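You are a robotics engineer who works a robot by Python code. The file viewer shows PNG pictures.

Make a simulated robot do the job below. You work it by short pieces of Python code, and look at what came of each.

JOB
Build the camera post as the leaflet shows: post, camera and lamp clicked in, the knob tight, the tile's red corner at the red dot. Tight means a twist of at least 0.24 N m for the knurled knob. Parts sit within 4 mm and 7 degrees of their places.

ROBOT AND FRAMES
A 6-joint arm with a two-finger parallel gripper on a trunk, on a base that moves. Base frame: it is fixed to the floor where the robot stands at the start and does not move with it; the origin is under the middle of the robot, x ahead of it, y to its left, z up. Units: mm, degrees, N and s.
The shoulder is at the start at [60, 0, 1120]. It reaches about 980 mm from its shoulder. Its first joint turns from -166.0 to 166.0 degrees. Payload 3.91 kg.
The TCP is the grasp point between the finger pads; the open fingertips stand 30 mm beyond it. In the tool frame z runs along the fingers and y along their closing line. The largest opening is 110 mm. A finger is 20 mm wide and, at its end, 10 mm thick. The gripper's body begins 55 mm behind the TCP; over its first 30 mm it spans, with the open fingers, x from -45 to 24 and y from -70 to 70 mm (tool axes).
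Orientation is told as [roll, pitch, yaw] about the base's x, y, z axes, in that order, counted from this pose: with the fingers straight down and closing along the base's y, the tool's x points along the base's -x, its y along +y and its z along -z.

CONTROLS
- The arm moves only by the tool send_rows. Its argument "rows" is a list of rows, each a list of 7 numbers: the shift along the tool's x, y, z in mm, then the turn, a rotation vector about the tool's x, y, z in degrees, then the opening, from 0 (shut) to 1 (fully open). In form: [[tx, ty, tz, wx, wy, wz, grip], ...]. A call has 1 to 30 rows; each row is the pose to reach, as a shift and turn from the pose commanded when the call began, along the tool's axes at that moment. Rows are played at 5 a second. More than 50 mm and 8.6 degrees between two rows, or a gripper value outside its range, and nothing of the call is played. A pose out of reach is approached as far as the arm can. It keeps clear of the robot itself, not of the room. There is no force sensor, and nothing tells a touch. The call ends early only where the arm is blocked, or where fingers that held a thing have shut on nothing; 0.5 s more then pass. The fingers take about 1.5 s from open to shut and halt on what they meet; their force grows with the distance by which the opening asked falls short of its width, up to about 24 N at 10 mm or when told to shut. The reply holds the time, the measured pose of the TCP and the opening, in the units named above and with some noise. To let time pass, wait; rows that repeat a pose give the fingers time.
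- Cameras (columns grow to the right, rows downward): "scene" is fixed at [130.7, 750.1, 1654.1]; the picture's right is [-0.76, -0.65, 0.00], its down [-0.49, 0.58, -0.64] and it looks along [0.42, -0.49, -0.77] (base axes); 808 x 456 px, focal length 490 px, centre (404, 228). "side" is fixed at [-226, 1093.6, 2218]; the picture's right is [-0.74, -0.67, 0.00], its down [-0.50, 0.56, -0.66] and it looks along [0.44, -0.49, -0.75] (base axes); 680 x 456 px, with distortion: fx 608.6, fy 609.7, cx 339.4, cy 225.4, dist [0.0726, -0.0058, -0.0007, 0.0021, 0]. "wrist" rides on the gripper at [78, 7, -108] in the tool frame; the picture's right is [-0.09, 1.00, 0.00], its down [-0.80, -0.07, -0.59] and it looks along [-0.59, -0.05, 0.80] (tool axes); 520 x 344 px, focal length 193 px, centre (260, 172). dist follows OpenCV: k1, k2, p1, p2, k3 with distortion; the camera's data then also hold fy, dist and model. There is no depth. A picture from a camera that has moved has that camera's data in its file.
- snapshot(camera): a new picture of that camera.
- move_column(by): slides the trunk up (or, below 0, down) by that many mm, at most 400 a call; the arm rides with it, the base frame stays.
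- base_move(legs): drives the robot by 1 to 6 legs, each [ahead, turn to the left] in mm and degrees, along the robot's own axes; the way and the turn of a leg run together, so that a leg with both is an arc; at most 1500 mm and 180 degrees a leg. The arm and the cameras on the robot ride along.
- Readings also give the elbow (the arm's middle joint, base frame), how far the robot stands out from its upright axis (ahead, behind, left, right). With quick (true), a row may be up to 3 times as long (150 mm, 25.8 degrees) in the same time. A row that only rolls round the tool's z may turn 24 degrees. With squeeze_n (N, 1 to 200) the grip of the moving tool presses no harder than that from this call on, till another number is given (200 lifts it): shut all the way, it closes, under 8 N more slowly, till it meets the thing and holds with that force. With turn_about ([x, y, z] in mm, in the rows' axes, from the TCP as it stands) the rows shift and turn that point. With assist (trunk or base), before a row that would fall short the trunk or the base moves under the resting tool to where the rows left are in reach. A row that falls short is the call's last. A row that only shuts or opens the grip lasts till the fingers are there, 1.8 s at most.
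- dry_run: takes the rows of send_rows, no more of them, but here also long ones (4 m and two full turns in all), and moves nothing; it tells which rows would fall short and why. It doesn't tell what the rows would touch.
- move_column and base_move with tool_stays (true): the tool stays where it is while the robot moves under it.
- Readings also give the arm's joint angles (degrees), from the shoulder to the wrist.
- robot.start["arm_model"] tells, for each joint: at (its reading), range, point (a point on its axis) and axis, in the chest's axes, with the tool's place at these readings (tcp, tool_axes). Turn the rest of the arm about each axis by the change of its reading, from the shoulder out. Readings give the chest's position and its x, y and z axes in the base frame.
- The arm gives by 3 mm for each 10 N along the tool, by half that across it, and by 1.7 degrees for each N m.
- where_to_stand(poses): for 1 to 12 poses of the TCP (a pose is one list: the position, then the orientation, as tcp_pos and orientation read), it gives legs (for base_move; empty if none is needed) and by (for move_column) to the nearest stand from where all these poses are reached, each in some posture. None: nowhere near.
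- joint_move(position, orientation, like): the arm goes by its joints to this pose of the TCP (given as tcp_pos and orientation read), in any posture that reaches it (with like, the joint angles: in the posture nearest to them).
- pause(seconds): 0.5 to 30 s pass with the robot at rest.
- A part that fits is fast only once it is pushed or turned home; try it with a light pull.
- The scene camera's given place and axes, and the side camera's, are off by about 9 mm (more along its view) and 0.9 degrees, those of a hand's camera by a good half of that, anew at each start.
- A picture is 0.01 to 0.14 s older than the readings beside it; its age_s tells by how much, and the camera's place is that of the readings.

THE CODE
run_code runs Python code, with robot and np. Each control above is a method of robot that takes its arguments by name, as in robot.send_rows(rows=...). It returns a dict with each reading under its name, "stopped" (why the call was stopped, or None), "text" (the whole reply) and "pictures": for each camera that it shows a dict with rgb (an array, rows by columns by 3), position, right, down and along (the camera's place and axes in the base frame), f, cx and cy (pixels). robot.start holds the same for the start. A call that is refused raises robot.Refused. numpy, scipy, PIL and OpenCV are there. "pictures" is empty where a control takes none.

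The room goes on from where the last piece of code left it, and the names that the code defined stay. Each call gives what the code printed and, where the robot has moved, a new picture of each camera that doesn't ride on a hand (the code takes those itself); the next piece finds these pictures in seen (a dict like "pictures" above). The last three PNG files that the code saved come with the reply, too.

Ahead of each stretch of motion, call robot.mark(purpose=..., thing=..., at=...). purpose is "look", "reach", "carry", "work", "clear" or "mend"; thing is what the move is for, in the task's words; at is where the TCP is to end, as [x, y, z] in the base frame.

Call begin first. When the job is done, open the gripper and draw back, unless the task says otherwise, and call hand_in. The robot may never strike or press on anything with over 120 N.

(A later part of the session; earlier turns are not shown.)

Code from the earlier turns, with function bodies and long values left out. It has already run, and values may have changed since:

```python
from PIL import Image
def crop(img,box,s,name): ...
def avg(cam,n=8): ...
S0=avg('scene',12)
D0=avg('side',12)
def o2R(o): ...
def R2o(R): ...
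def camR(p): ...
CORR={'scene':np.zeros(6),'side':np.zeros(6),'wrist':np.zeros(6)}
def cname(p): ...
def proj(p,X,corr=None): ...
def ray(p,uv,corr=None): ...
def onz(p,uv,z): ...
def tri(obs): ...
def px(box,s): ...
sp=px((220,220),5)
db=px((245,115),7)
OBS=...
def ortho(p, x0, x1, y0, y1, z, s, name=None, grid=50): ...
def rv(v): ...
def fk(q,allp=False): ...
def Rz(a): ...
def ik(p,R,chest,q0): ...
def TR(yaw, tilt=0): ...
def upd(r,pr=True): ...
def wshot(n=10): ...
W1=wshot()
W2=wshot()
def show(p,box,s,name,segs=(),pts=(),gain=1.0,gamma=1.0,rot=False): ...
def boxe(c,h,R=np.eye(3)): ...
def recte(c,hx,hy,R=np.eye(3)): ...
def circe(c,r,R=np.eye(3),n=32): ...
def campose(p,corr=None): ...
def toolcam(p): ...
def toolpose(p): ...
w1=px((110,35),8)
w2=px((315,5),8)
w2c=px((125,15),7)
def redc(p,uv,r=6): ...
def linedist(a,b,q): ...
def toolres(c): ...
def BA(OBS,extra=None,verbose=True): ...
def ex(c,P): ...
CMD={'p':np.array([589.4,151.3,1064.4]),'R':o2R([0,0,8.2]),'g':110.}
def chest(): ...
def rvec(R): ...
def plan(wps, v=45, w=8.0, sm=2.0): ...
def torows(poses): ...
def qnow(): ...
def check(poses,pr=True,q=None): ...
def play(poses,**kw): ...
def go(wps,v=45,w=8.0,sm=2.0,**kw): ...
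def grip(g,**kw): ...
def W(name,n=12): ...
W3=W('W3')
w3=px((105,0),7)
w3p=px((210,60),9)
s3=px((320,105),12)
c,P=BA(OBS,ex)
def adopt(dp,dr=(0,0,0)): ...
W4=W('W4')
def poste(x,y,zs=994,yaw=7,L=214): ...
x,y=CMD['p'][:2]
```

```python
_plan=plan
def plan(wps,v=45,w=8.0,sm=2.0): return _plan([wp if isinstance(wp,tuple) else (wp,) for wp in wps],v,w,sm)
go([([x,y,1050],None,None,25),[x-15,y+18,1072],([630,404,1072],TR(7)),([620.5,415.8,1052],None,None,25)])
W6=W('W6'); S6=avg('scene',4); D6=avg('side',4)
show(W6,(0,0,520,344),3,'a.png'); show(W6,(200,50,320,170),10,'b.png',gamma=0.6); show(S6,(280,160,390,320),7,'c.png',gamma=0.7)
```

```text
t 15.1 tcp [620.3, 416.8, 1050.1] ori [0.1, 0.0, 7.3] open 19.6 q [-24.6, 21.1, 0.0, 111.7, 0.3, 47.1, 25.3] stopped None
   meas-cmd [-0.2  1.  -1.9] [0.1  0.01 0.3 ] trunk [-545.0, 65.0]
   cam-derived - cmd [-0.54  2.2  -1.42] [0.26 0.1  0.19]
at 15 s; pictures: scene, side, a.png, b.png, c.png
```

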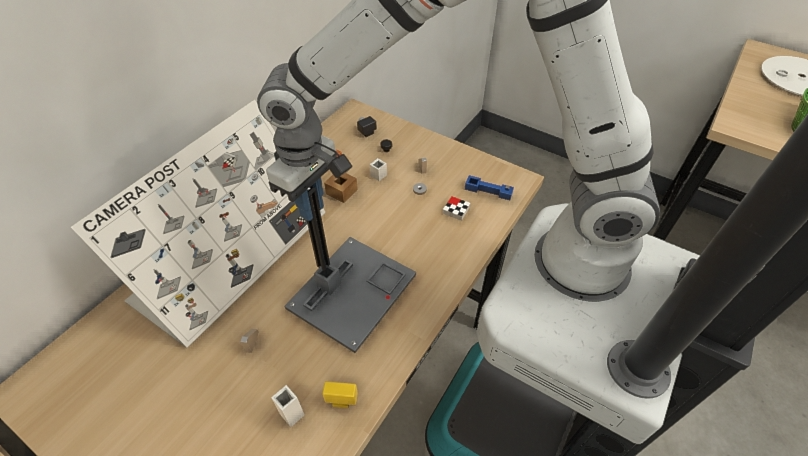

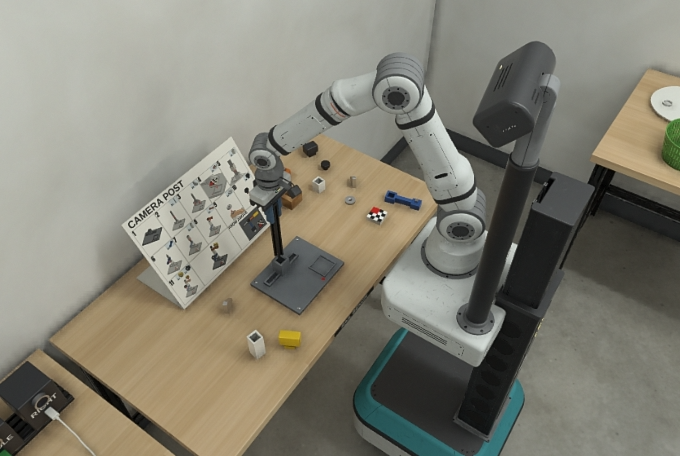

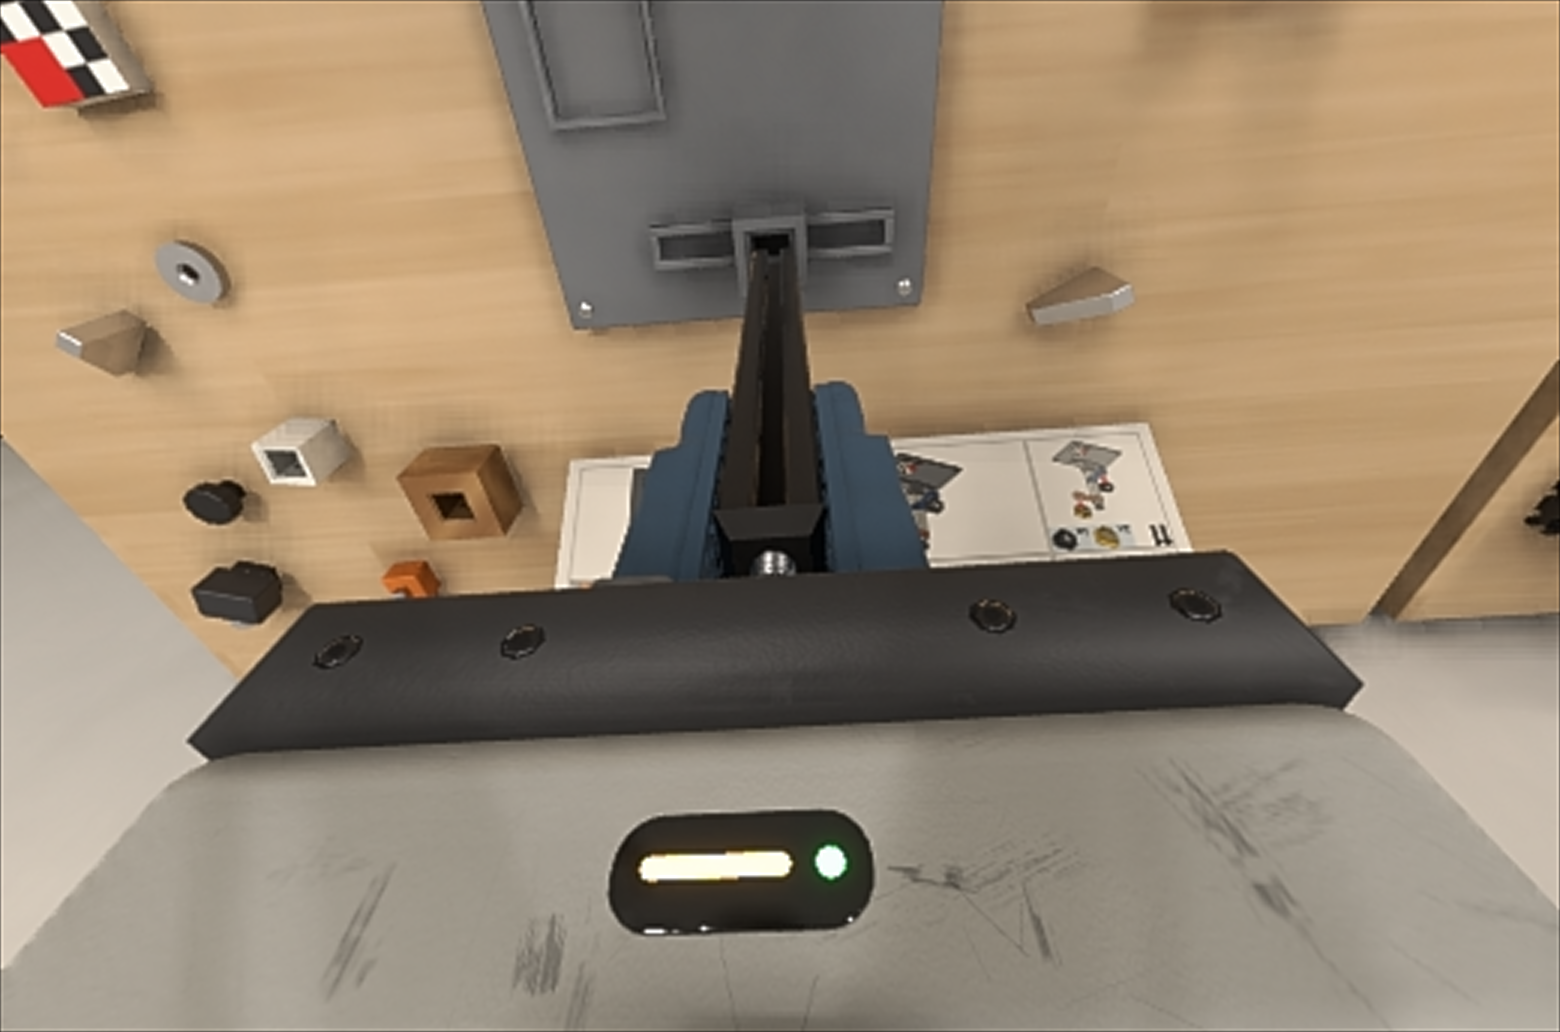

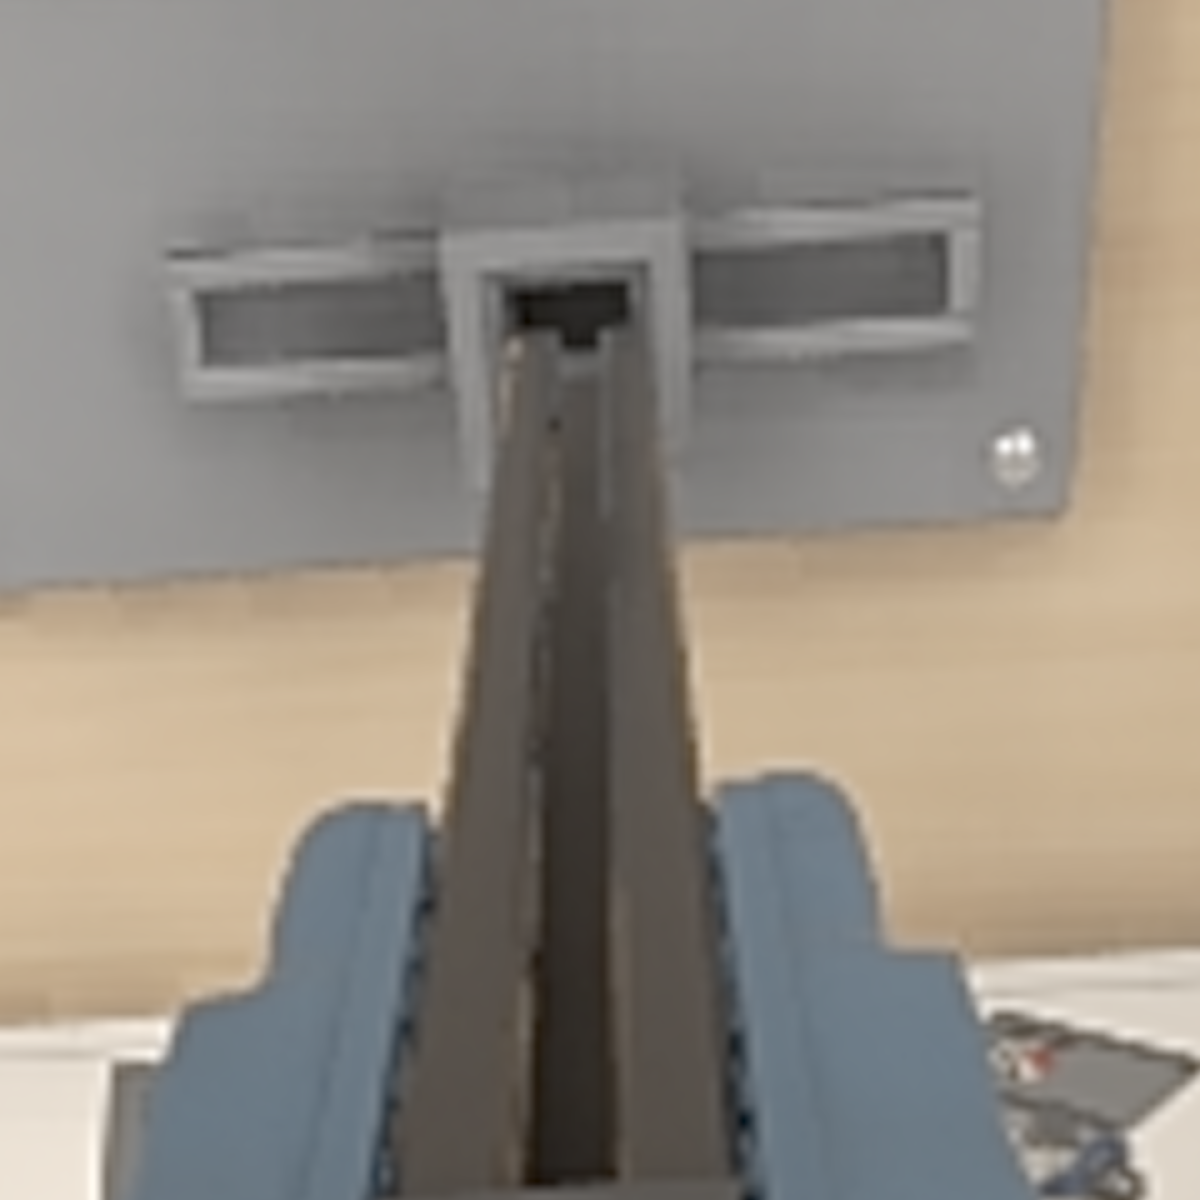

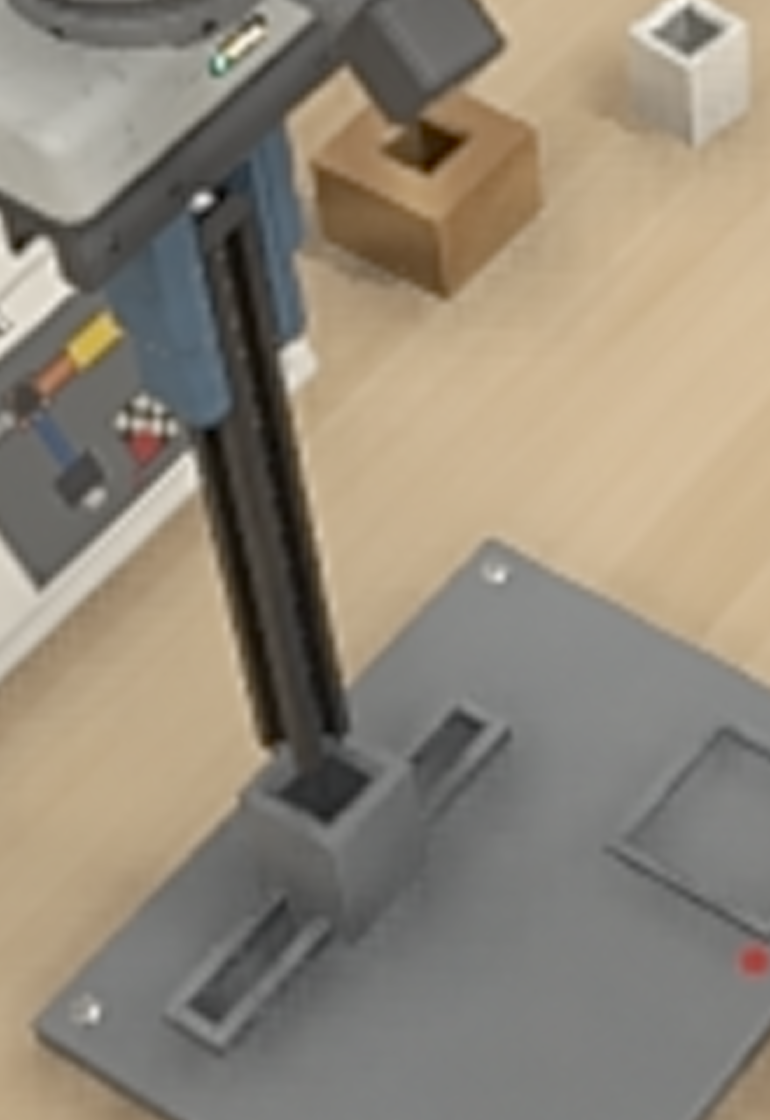

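```python
w6=px((200,50),10); s6=px((280,160),7)
OBS['pl_bl']+=[(W6,w6(1068,517))]
OBS['pl_br']+=[(W6,np.array([572.5,329.5])/3)]
OBS['washer']+=[(W6,np.array([188.5,273])/3)]
OBS['spS']+=[(W6,np.array([283.5,463])/3)]
OBS['leaf_br']+=[(W6,np.array([569.5,460])/3)]
OBS['sock_nr']=[(W6,w6(438,234)),(W2,w2(696,793)),(S0,sp(587,252))]
OBS['sock_nl']=[(W6,w6(690,217)),(W2,w2(870,783)),(S0,sp(534,305))]
OBS['slotR']=[(W6,w6(199,329)),(W2,w2(372,823)),(W1,w1(340,733)),(S0,sp(636,209))]
OBS['slotL']=[(W6,w6(948,271)),(W2,w2(916,795)),(W1,w1(764,1021)),(S0,sp(446,425))]
c,P=BA(OBS,ex); CORR.update(c)
A_=np.array([np.cos(np.radians(7)),np.sin(np.radians(7)),0]); B_=np.array([-A_[1],A_[0],0]); Z_=np.array([0,0,1.])
t,R=toolpose(W6); print(t,R2o(R))
for z in (857,860,863):
    a=onz(W6,w6(507,336),z); b=onz(W6,w6(647,324),z); print(z,a,b,np.linalg.norm(a-b),(a+b)/2+10*A_)
    a=onz(S6,s6(262,745),z); b=onz(S6,s6(352,730),z); print('  scene',(a+b)/2)
a=onz(W6,w6(438,234),838); b=onz(W6,w6(690,217),838); wd=np.linalg.norm(a-b); print(wd,(a+b)/2+wd/2*A_)
SC=P['sock'].copy()
E=[recte(SC,19,19,Rz(7))+recte(SC,12.5,12.5,Rz(7)),boxe(t+R@np.array([-1,0,85]),[10,10,107],R)]
show(W6,(225,55,290,120),16,'a.png',E,gamma=0.6); show(S6,(305,245,350,300),20,'b.png',E,gamma=0.6)
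```

```text
scene [ 0.25  2.29  0.34  0.2  -0.09  0.02]
side [-1.82 -2.37 -9.15 -0.35  0.03  0.52]
wrist [-0.16  5.27  8.77  0.1   0.62 -0.5 ]
W0 [-0.01 -0.16 -0.03 -0.13  0.06 -0.06]
W1 [ 0.01 -0.08  0.02 -0.02  0.06 -0.05]
W2 [-0.05  0.25  0.23  0.11  0.    0.07]
W3 [-0.24  0.02 -0.24  0.05  0.01  0.02]
W6 [ 0.31 -0.02  0.01 -0.11 -0.1   0.11]
cost 80.28747927811278 sd wrist [0.18 0.42 0.53 0.11 0.09 0.06] tool [-0.44 -0.77  0.47  0.55  0.49 -0.92 -0.01  0.68 -0.13  1.09  0.19 -1.23  0.05 -0.22  0.09  0.01]
pl_br [679.81 293.03 788.68] [0.8  0.61 1.06] [[-0.2, -0.2], [-0.2, -0.2], [-0.7, -0.1], [0.3, 0.7], [-0.5, -0.1], [0.3, -0.4]]
pl_fr [503.03 271.42 788.38] [0.62 0.55 1.06] [[0.0, -0.3], [-0.0, -0.6], [0.3, 0.1], [-0.2, -0.3], [0.5, -0.2]]
pl_fl [476.58 487.88 788.52] [0.75 0.72 1.07] [[-0.2, -0.1], [0.0, -0.1], [-0.2, 0.6], [0.0, -0.3]]
pl_bl [653.42 509.53 788.63] [0.91 0.73 1.07] [[-0.4, -0.5], [0.2, -0.0], [0.3, 0.1], [-0.3, -0.2], [-0.0, -0.5]]
dot [506.92 358.62 788.75] [0.67 0.59 1.06] [[-0.1, 0.2], [-0.0, 0.3], [-0.2, -0.5], [-0.0, -0.1], [-0.1, 0.3]]
sock [620.12 416.13 838.02] [0.75 0.72 1.13] [[0.3, 0.1], [-0.2, 0.2], [0.2, 0.3], [-0.2, -0.0]]
washer [659.48  65.22 784.32] [0.83 0.7  1.24] [[-0.2, 0.0], [-0.1, -0.0], [-0.1, -0.2], [0.1, 0.0], [-0.1, 0.0]]
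tilered [563.82  52.51 792.81] [0.74 0.63 1.3 ] [[0.1, 0.0], [0.2, 0.1], [0.0, 0.1], [0.1, 0.1]]
bluehole [565.1  -27.9  799.44] [0.79 0.73 1.39] [[-0.2, -0.1], [0.2, 0.3], [-0.1, 0.2], [-0.0, -0.1]]
posttip [ 802.65  195.73 1016.41] [1.26 0.43 1.57] [[-0.7, -0.5], [-0.2, -0.3], [-0.1, -0.4]]
spS [772.59  92.34 816.07] [0.91 0.76 1.38] [[-0.1, -0.1], [0.1, 0.3], [-0.2, 0.1], [0.1, -0.1], [0.1, 0.1]]
spL [479.38 643.52 858.11] [2.9  1.46 6.05] [[-0.0, -0.0], [0.1, 0.0]]
hold_nl_top [770.67 220.18 820.58] [0.89 0.67 1.5 ] [[0.0, 0.3], [0.4, 0.5], [-0.4, -0.1]]
knobtop [822.41   5.8  801.5 ] [1.37 1.26 2.05] [[0.3, -0.1], [-0.1, 0.1], [0.2, 0.0]]
spS_a [788.09 108.26 817.75] [1.04 0.76 1.64] [[-0.5, -0.1], [-0.0, -0.1], [-0.1, -0.1]]
spS_b [788.01  77.24 817.81] [1.06 0.87 1.83] [[-0.0, -0.3], [0.1, 0.0], [-0.0, -0.3]]
spS_c [757.59  76.62 813.96] [0.94 0.83 1.75] [[-0.1, 0.4], [-0.2, -0.1], [0.1, 0.3]]
hold_nr_top [777.53 165.   816.01] [0.95 0.72 1.71] [[-0.1, -0.0], [-0.0, -0.0]]
post_fl [810.77 206.56 993.85] [1.08 0.47 1.43] [[-0.0, -0.0], [-0.0, -0.0]]
post_nr [793.43 184.68 994.08] [1.14 0.43 1.72] [[0.7, 0.3], [0.1, 0.2]]
camtop [912.71 -14.83 815.97] [3.41 3.17 4.52] [[0.2, -0.0], [0.1, 0.1]]
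orring [989.66 135.52 798.01] [2.47 1.28 2.69] [[0.0, 0.0], [0.0, 0.1]]
g2top [692.32   8.65 820.14] [0.82 1.17 1.74] [[0.0, -0.0], [0.0, 0.0]]
leaf_br [781.96 272.48 782.55] [0.96 0.68 1.26] [[0.4, 0.2], [0.2, 0.3], [0.1, -0.0], [-0.0, -0.4], [-0.0, 0.3]]
sock_nr [605.19 396.42 837.22] [0.71 0.68 1.19] [[0.6, 0.4], [-0.1, -0.2], [1.1, -0.2]]
sock_nl [600.89 432.09 838.65] [0.72 0.71 1.37] [[-0.4, 0.4], [0.3, 0.1], [0.4, 1.1]]
slotR [628.19 352.25 798.59] [0.77 0.59 1.25] [[-0.1, 0.1], [0.2, 0.4], [0.0, -0.2], [0.2, 0.3]]
slotL [612.23 478.72 798.47] [0.8  0.7  1.23] [[-0.1, -0.1], [0.0, -0.0], [-0.1, 0.0], [-0.3, 0.1]]
[ 620.26  417.98 1050.58] [ 0.15 -0.01  7.31]
857 [614.12 406.67 857.  ] [611.5  426.58 857.  ] 20.090092262698583 [622.73 417.84 857.  ]
  scene [624.32 415.57 857.  ]
860 [613.49 406.75 860.  ] [610.89 426.47 860.  ] 19.887613860875263 [622.12 417.83 860.  ]
  scene [622.45 416.83 860.  ]
863 [612.86 406.83 863.  ] [610.29 426.35 863.  ] 19.68513545905193 [621.5  417.81 863.  ]
  scene [620.58 418.1  863.  ]
37.3118085658049 [621.04 416.42 838.  ]
at 15 s; pictures: a.png, b.png
```

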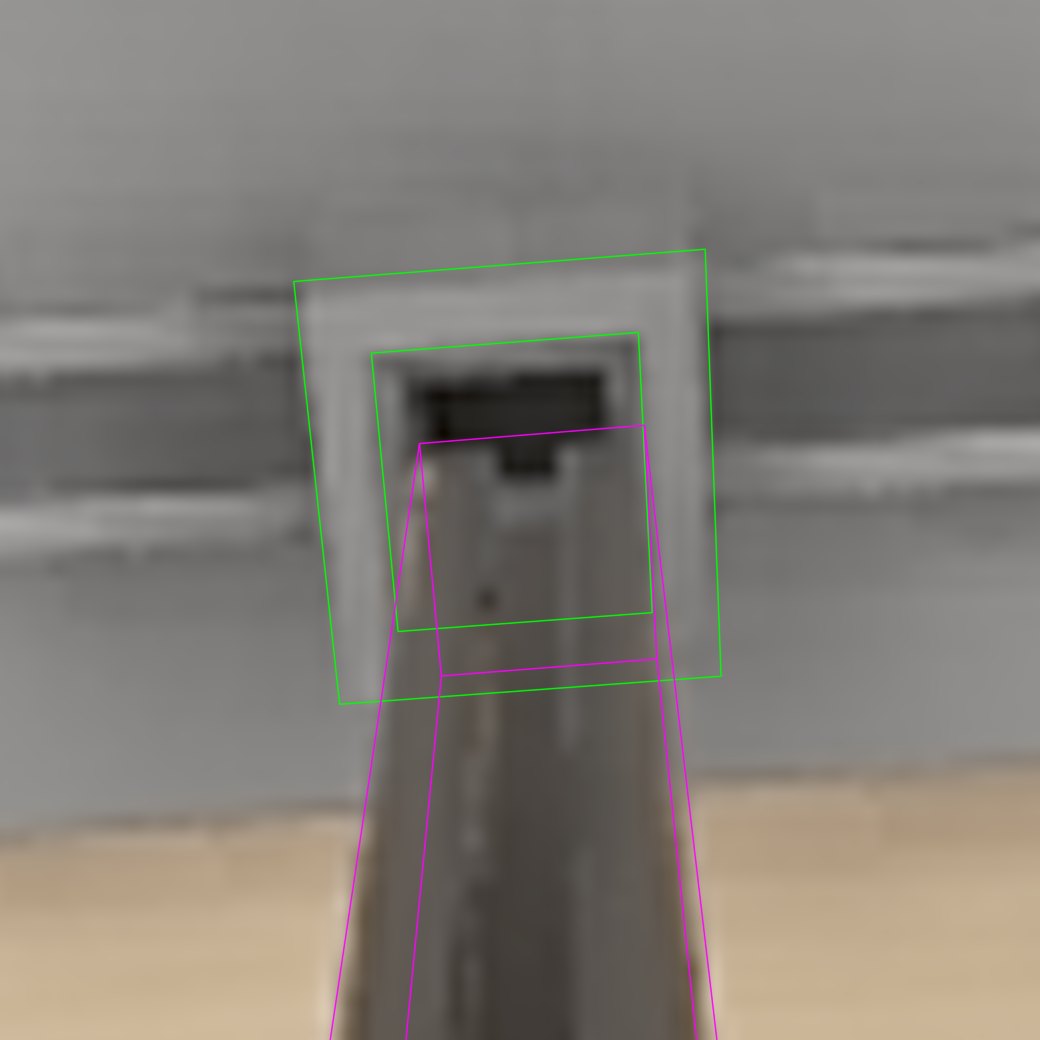

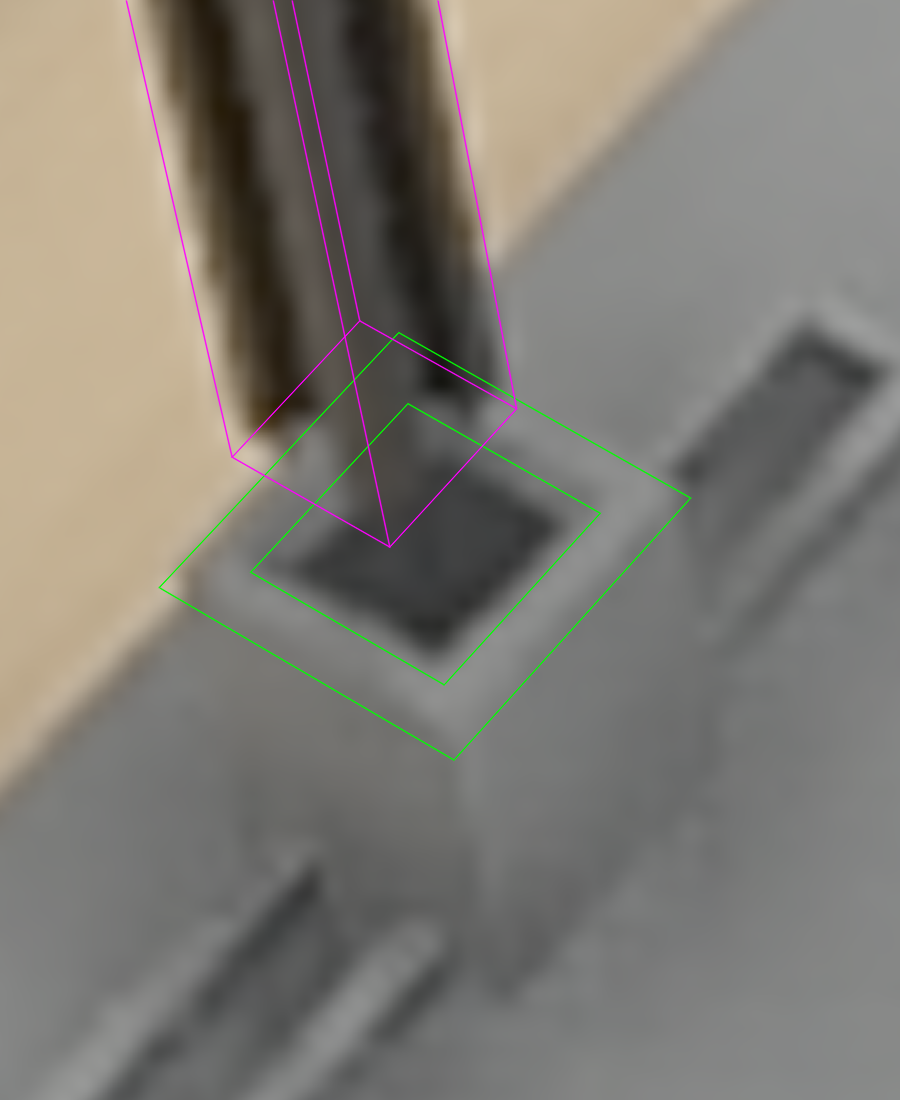

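```python
def rel(dx=0,dy=0,dz=0): return CMD['p']+np.array([dx,dy,dz])
robot.mark(purpose='carry',thing='post',at=[619.4,414.3,978])
r=go([(rel(-1.1,-1.5,-12),Rz(-.25)@CMD['R']),rel(-1.1,-1.5,-34)],v=12)
W7=W('W7',8); S7=avg('scene',3)
t,R=toolpose(W7)
E=[recte(SC,18.5,18.5,Rz(7))+recte(SC,12.5,12.5,Rz(7)),boxe(t+R@np.array([-1,0,84]),[10,10,106],R)]
show(W7,(200,55,320,200),8,'a.png',E,gamma=0.6)
```

```text
t 16.5 tcp [619.1, 415.1, 1017.9] ori [0.2, 0.1, 6.7] open 19.6 q [-24.6, 23.9, 0.0, 113.5, 0.2, 42.6, 25.8] stopped None
   meas-cmd [-0.3  0.8 -0.1] [ 0.19  0.12 -0.05] trunk [-545.0, 65.0]
   cam-derived - cmd [ 0.01  0.7  -0.41] [ 0.11  0.09 -0.02]
at 17 s; pictures: scene, side, a.png
```

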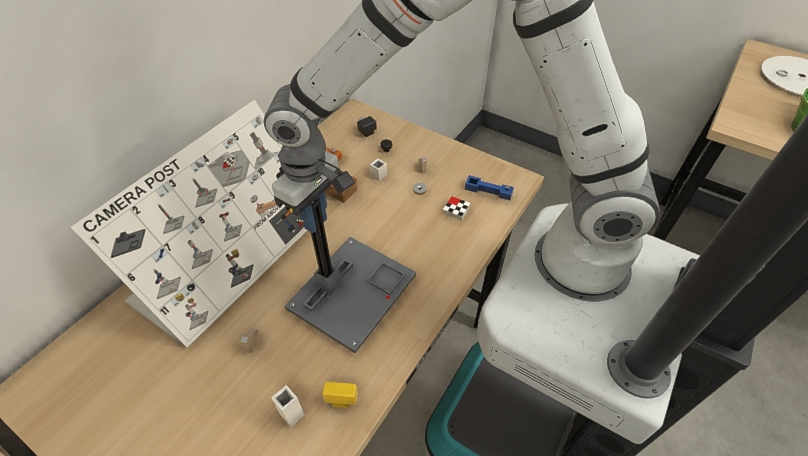

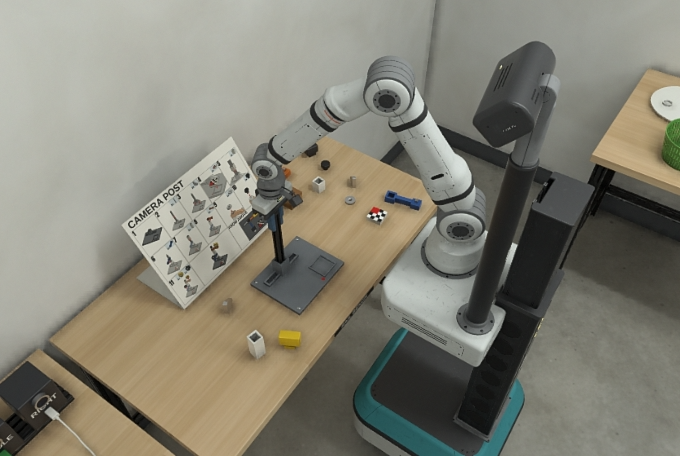

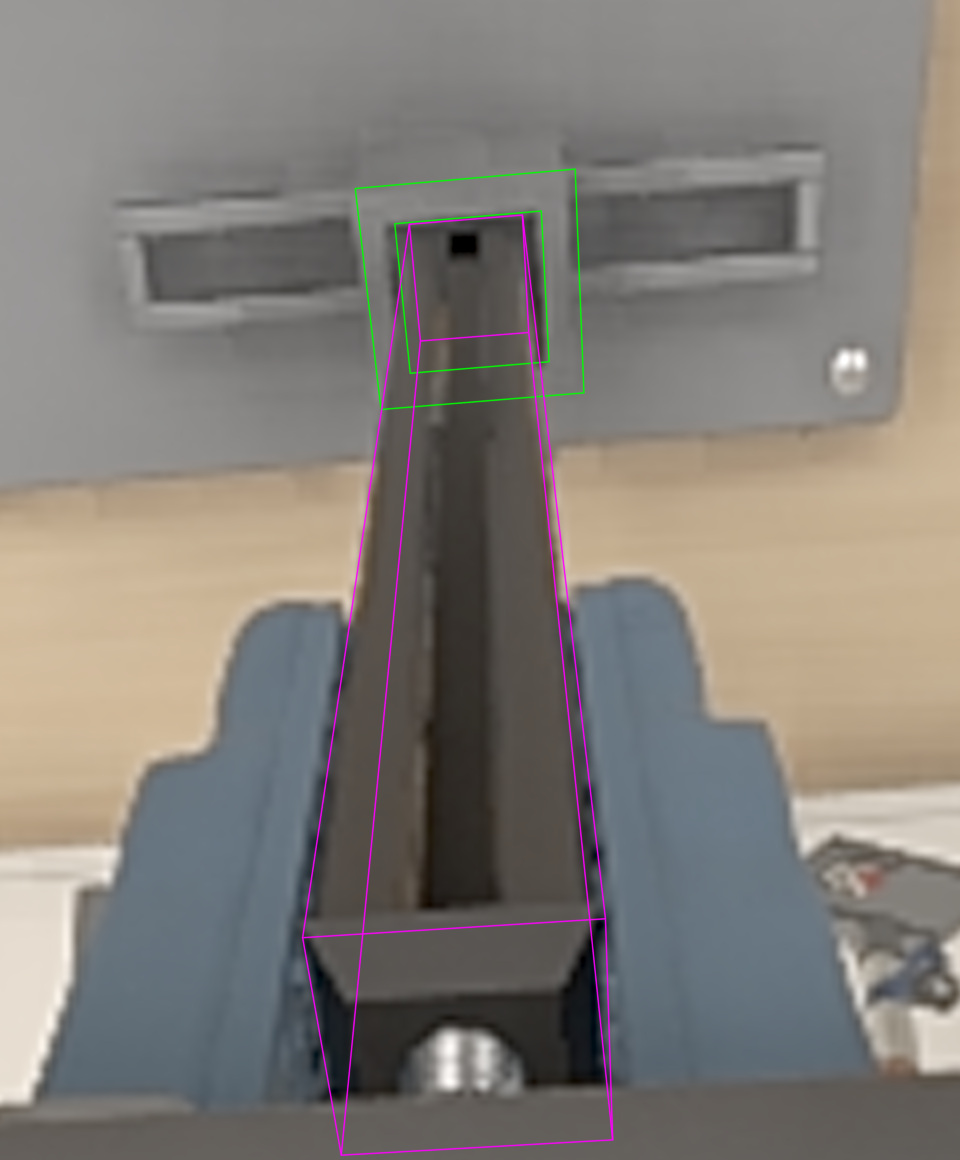

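```python
robot.mark(purpose='work',thing='post',at=[619.4,414.3,977])
def atz(z,dx=0,dy=0): return np.array([CMD['p'][0]+dx,CMD['p'][1]+dy,z])
r=go([(atz(985),None,None,14),(atz(969),None,None,5)])
W8=W('W8',8)
t,R=toolpose(W8)
E=[recte(SC,18.5,18.5,Rz(7))+recte(SC,12.5,12.5,Rz(7)),boxe(t+R@np.array([-1,0,84]),[10,10,106],R)]
show(W8,(200,55,320,200),8,'a.png',E,gamma=0.6)
```

```text
t 18.2 tcp [620.0, 414.6, 978.8] ori [0.2, 0.1, 6.7] open 19.6 q [-24.6, 28.2, 0.0, 114.7, 0.2, 37.3, 25.8] stopped None
   meas-cmd [0.6 0.3 9.8] [ 0.19  0.12 -0.05] trunk [-545.0, 65.0]
   cam-derived - cmd [ 0.19 -0.6  10.47] [ 0.01  0.1  -0.02]
at 18 s; pictures: scene, side, a.png
```

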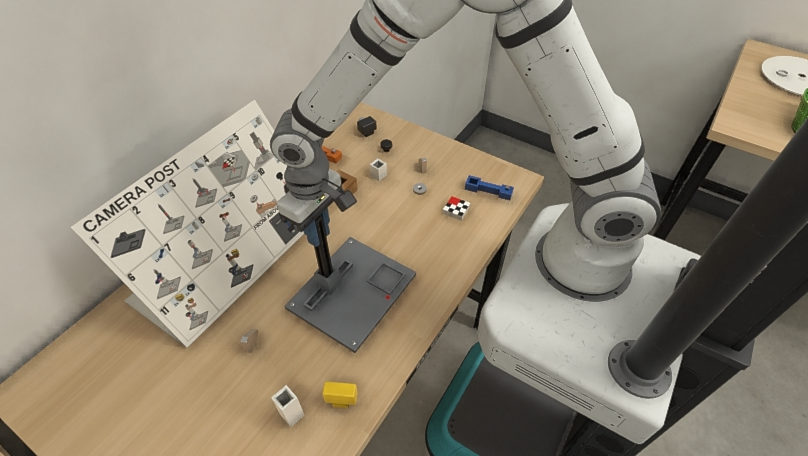

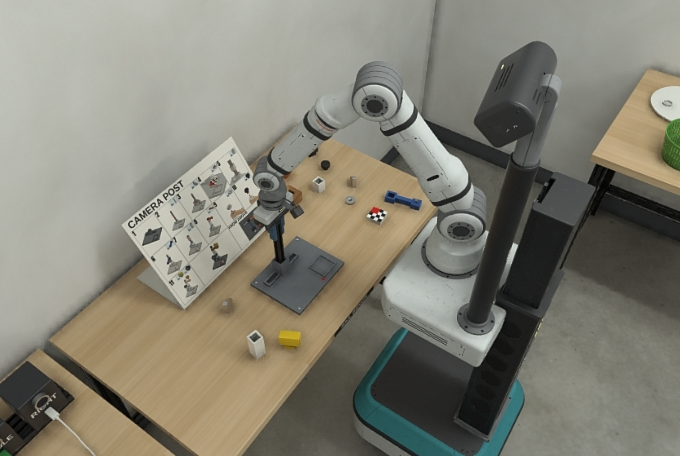

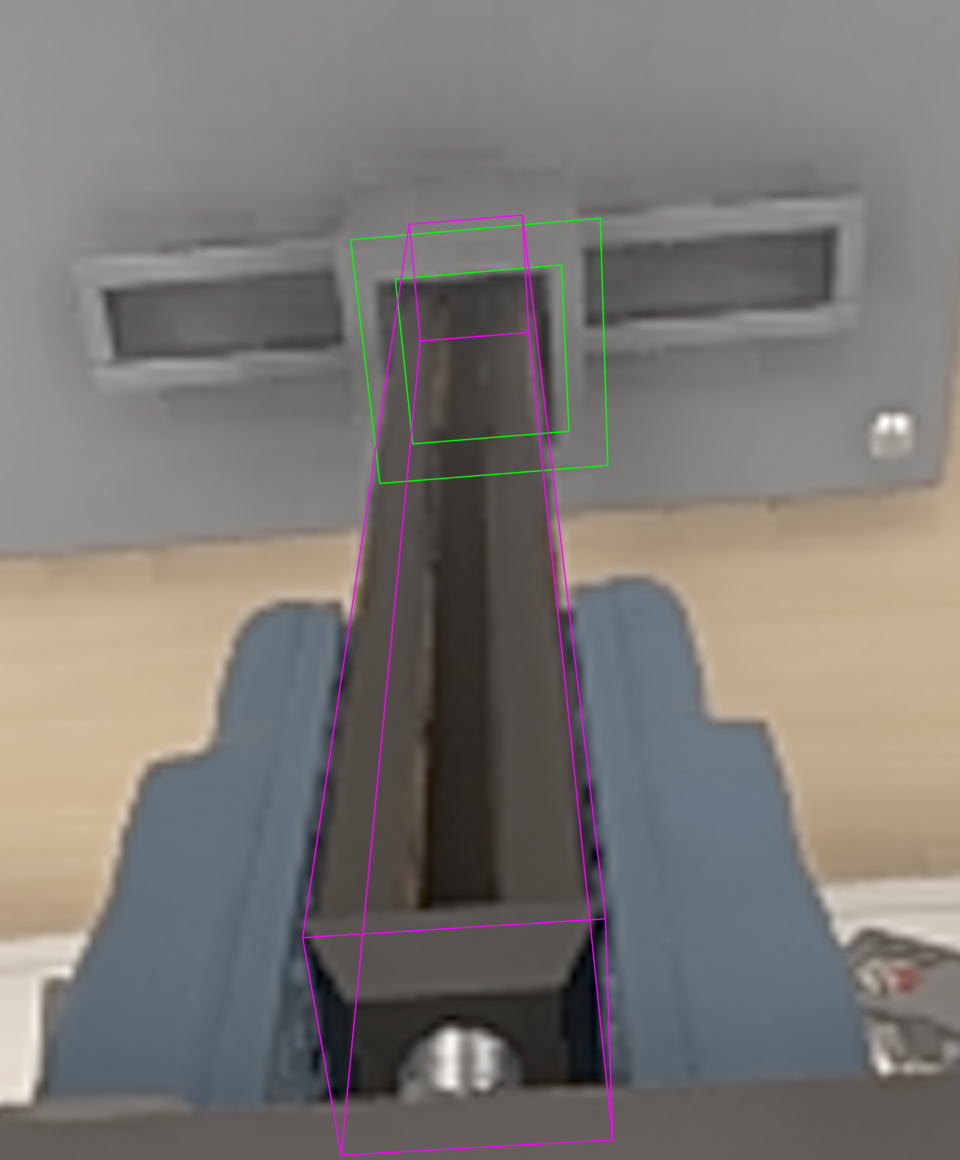

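```python
robot.mark(purpose='work',thing='post',at=[619.4,414.3,980])
r=go([atz(983)],v=8,sm=1)
W9=W('W9',8)
print(np.abs(W9['rgb']-W8['rgb'])[60:190,200:320].mean())
show(W9,(200,55,320,200),8,'a.png',E,gamma=0.6)
```

```text
t 19.0 tcp [620.1, 414.6, 978.8] ori [0.2, 0.1, 6.7] open 19.6 q [-24.6, 27.7, 0.0, 115.0, 0.2, 37.3, 25.9] stopped None
   meas-cmd [ 0.7  0.3 -4.2] [ 0.19  0.12 -0.05] trunk [-545.0, 65.0]
   cam-derived - cmd [ 0.25 -0.54 -3.56] [-0.01  0.12 -0.03]
1.8829166666666666
at 19 s; pictures: scene, side, a.png
```

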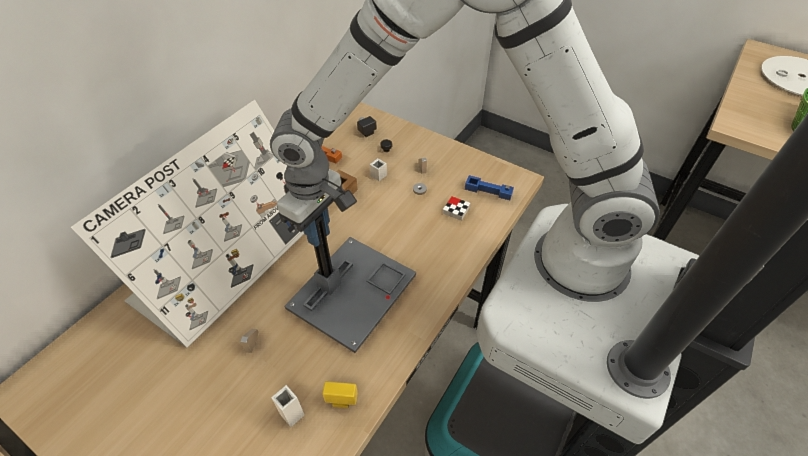

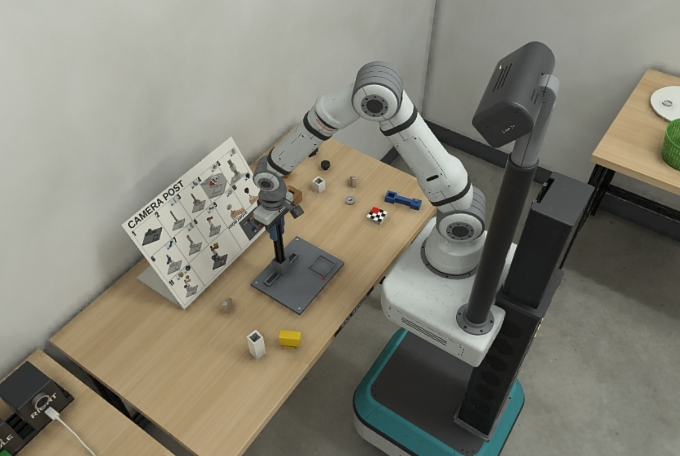

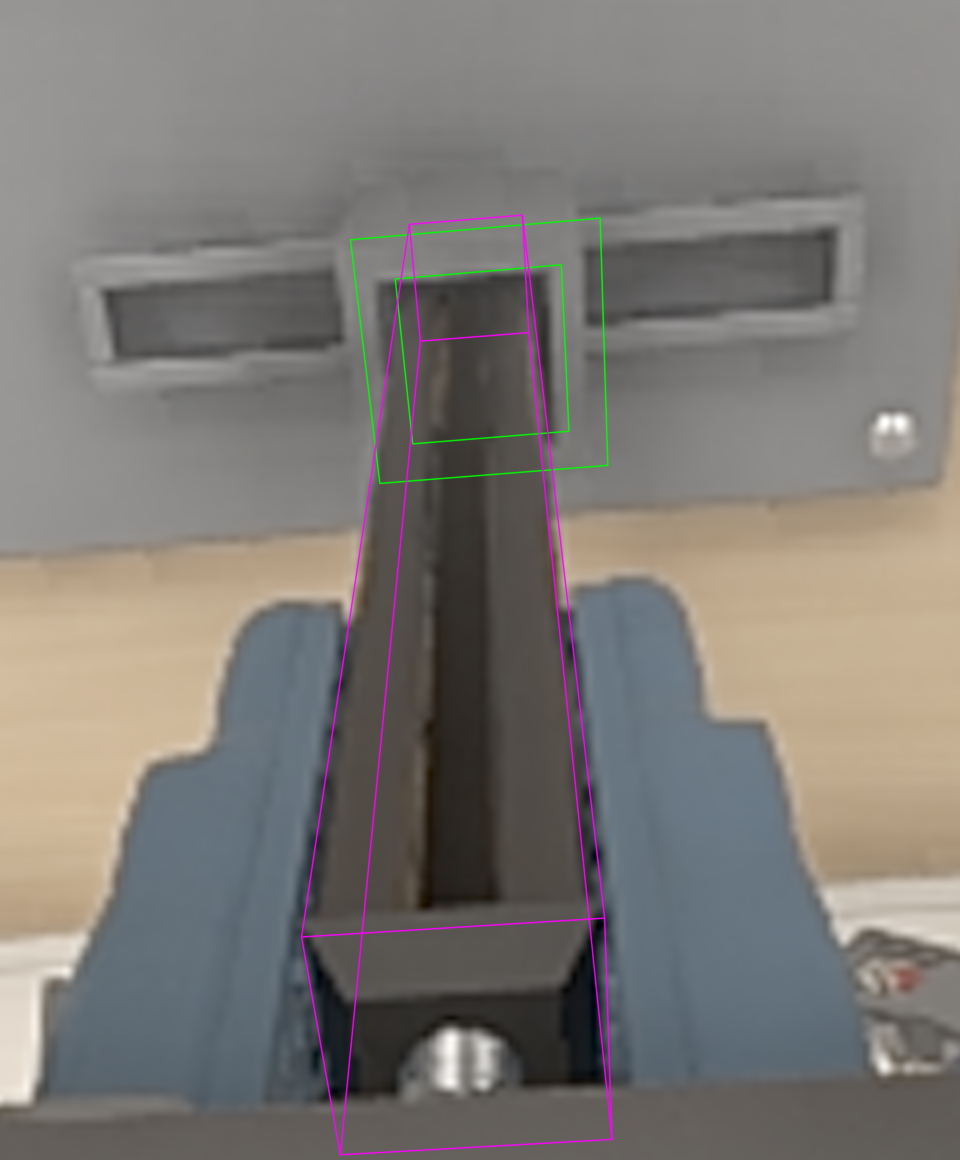

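```python
def sheet(L,name,cols=2):
    h=max(i.shape[0] for i in L); w=max(i.shape[1] for i in L); rows=-(-len(L)//cols)
    o=np.zeros((h*rows,w*cols,3),np.uint8)
    for k,i in enumerate(L): o[(k//cols)*h:(k//cols)*h+i.shape[0],(k%cols)*w:(k%cols)*w+i.shape[1]]=i
    Image.fromarray(o).save(name)
def around(p,X,half,size=640,segs=(),gamma=0.8,**k):
    u,v=np.round(proj(p,np.array(X,float))).astype(int); box=(u-half,v-half,u+half,v+half)
    return show(p,box,size/(2*half),None,segs,gamma=gamma,**k),box
def views(L,X,name,segs=(),cols=2,size=640,gamma=0.8):
    ims=[];fs=[]
    for k,(p,half) in enumerate(L):
        im,box=around(p,X,half,size,segs,gamma); ims.append(im)
        fs.append((p,box,size/(2*half)))
    sheet(ims,name,cols)
    def f(u,v):
        p,box,s=fs[int(v//size)*cols+int(u//size)]
        return p,np.array([box[0]+(u%size)/s,box[1]+(v%size)/s])
    return f
vg1=views([(W6,25),(W8,32),(W2,28),(S0,16)],[640,605,800],'a.png')
vg2=views([(W6,22),(W3,26),(W7,25),(S0,14)],[705,-3,800],'b.png')
```

```text
at 19 s; pictures: a.png, b.png
```

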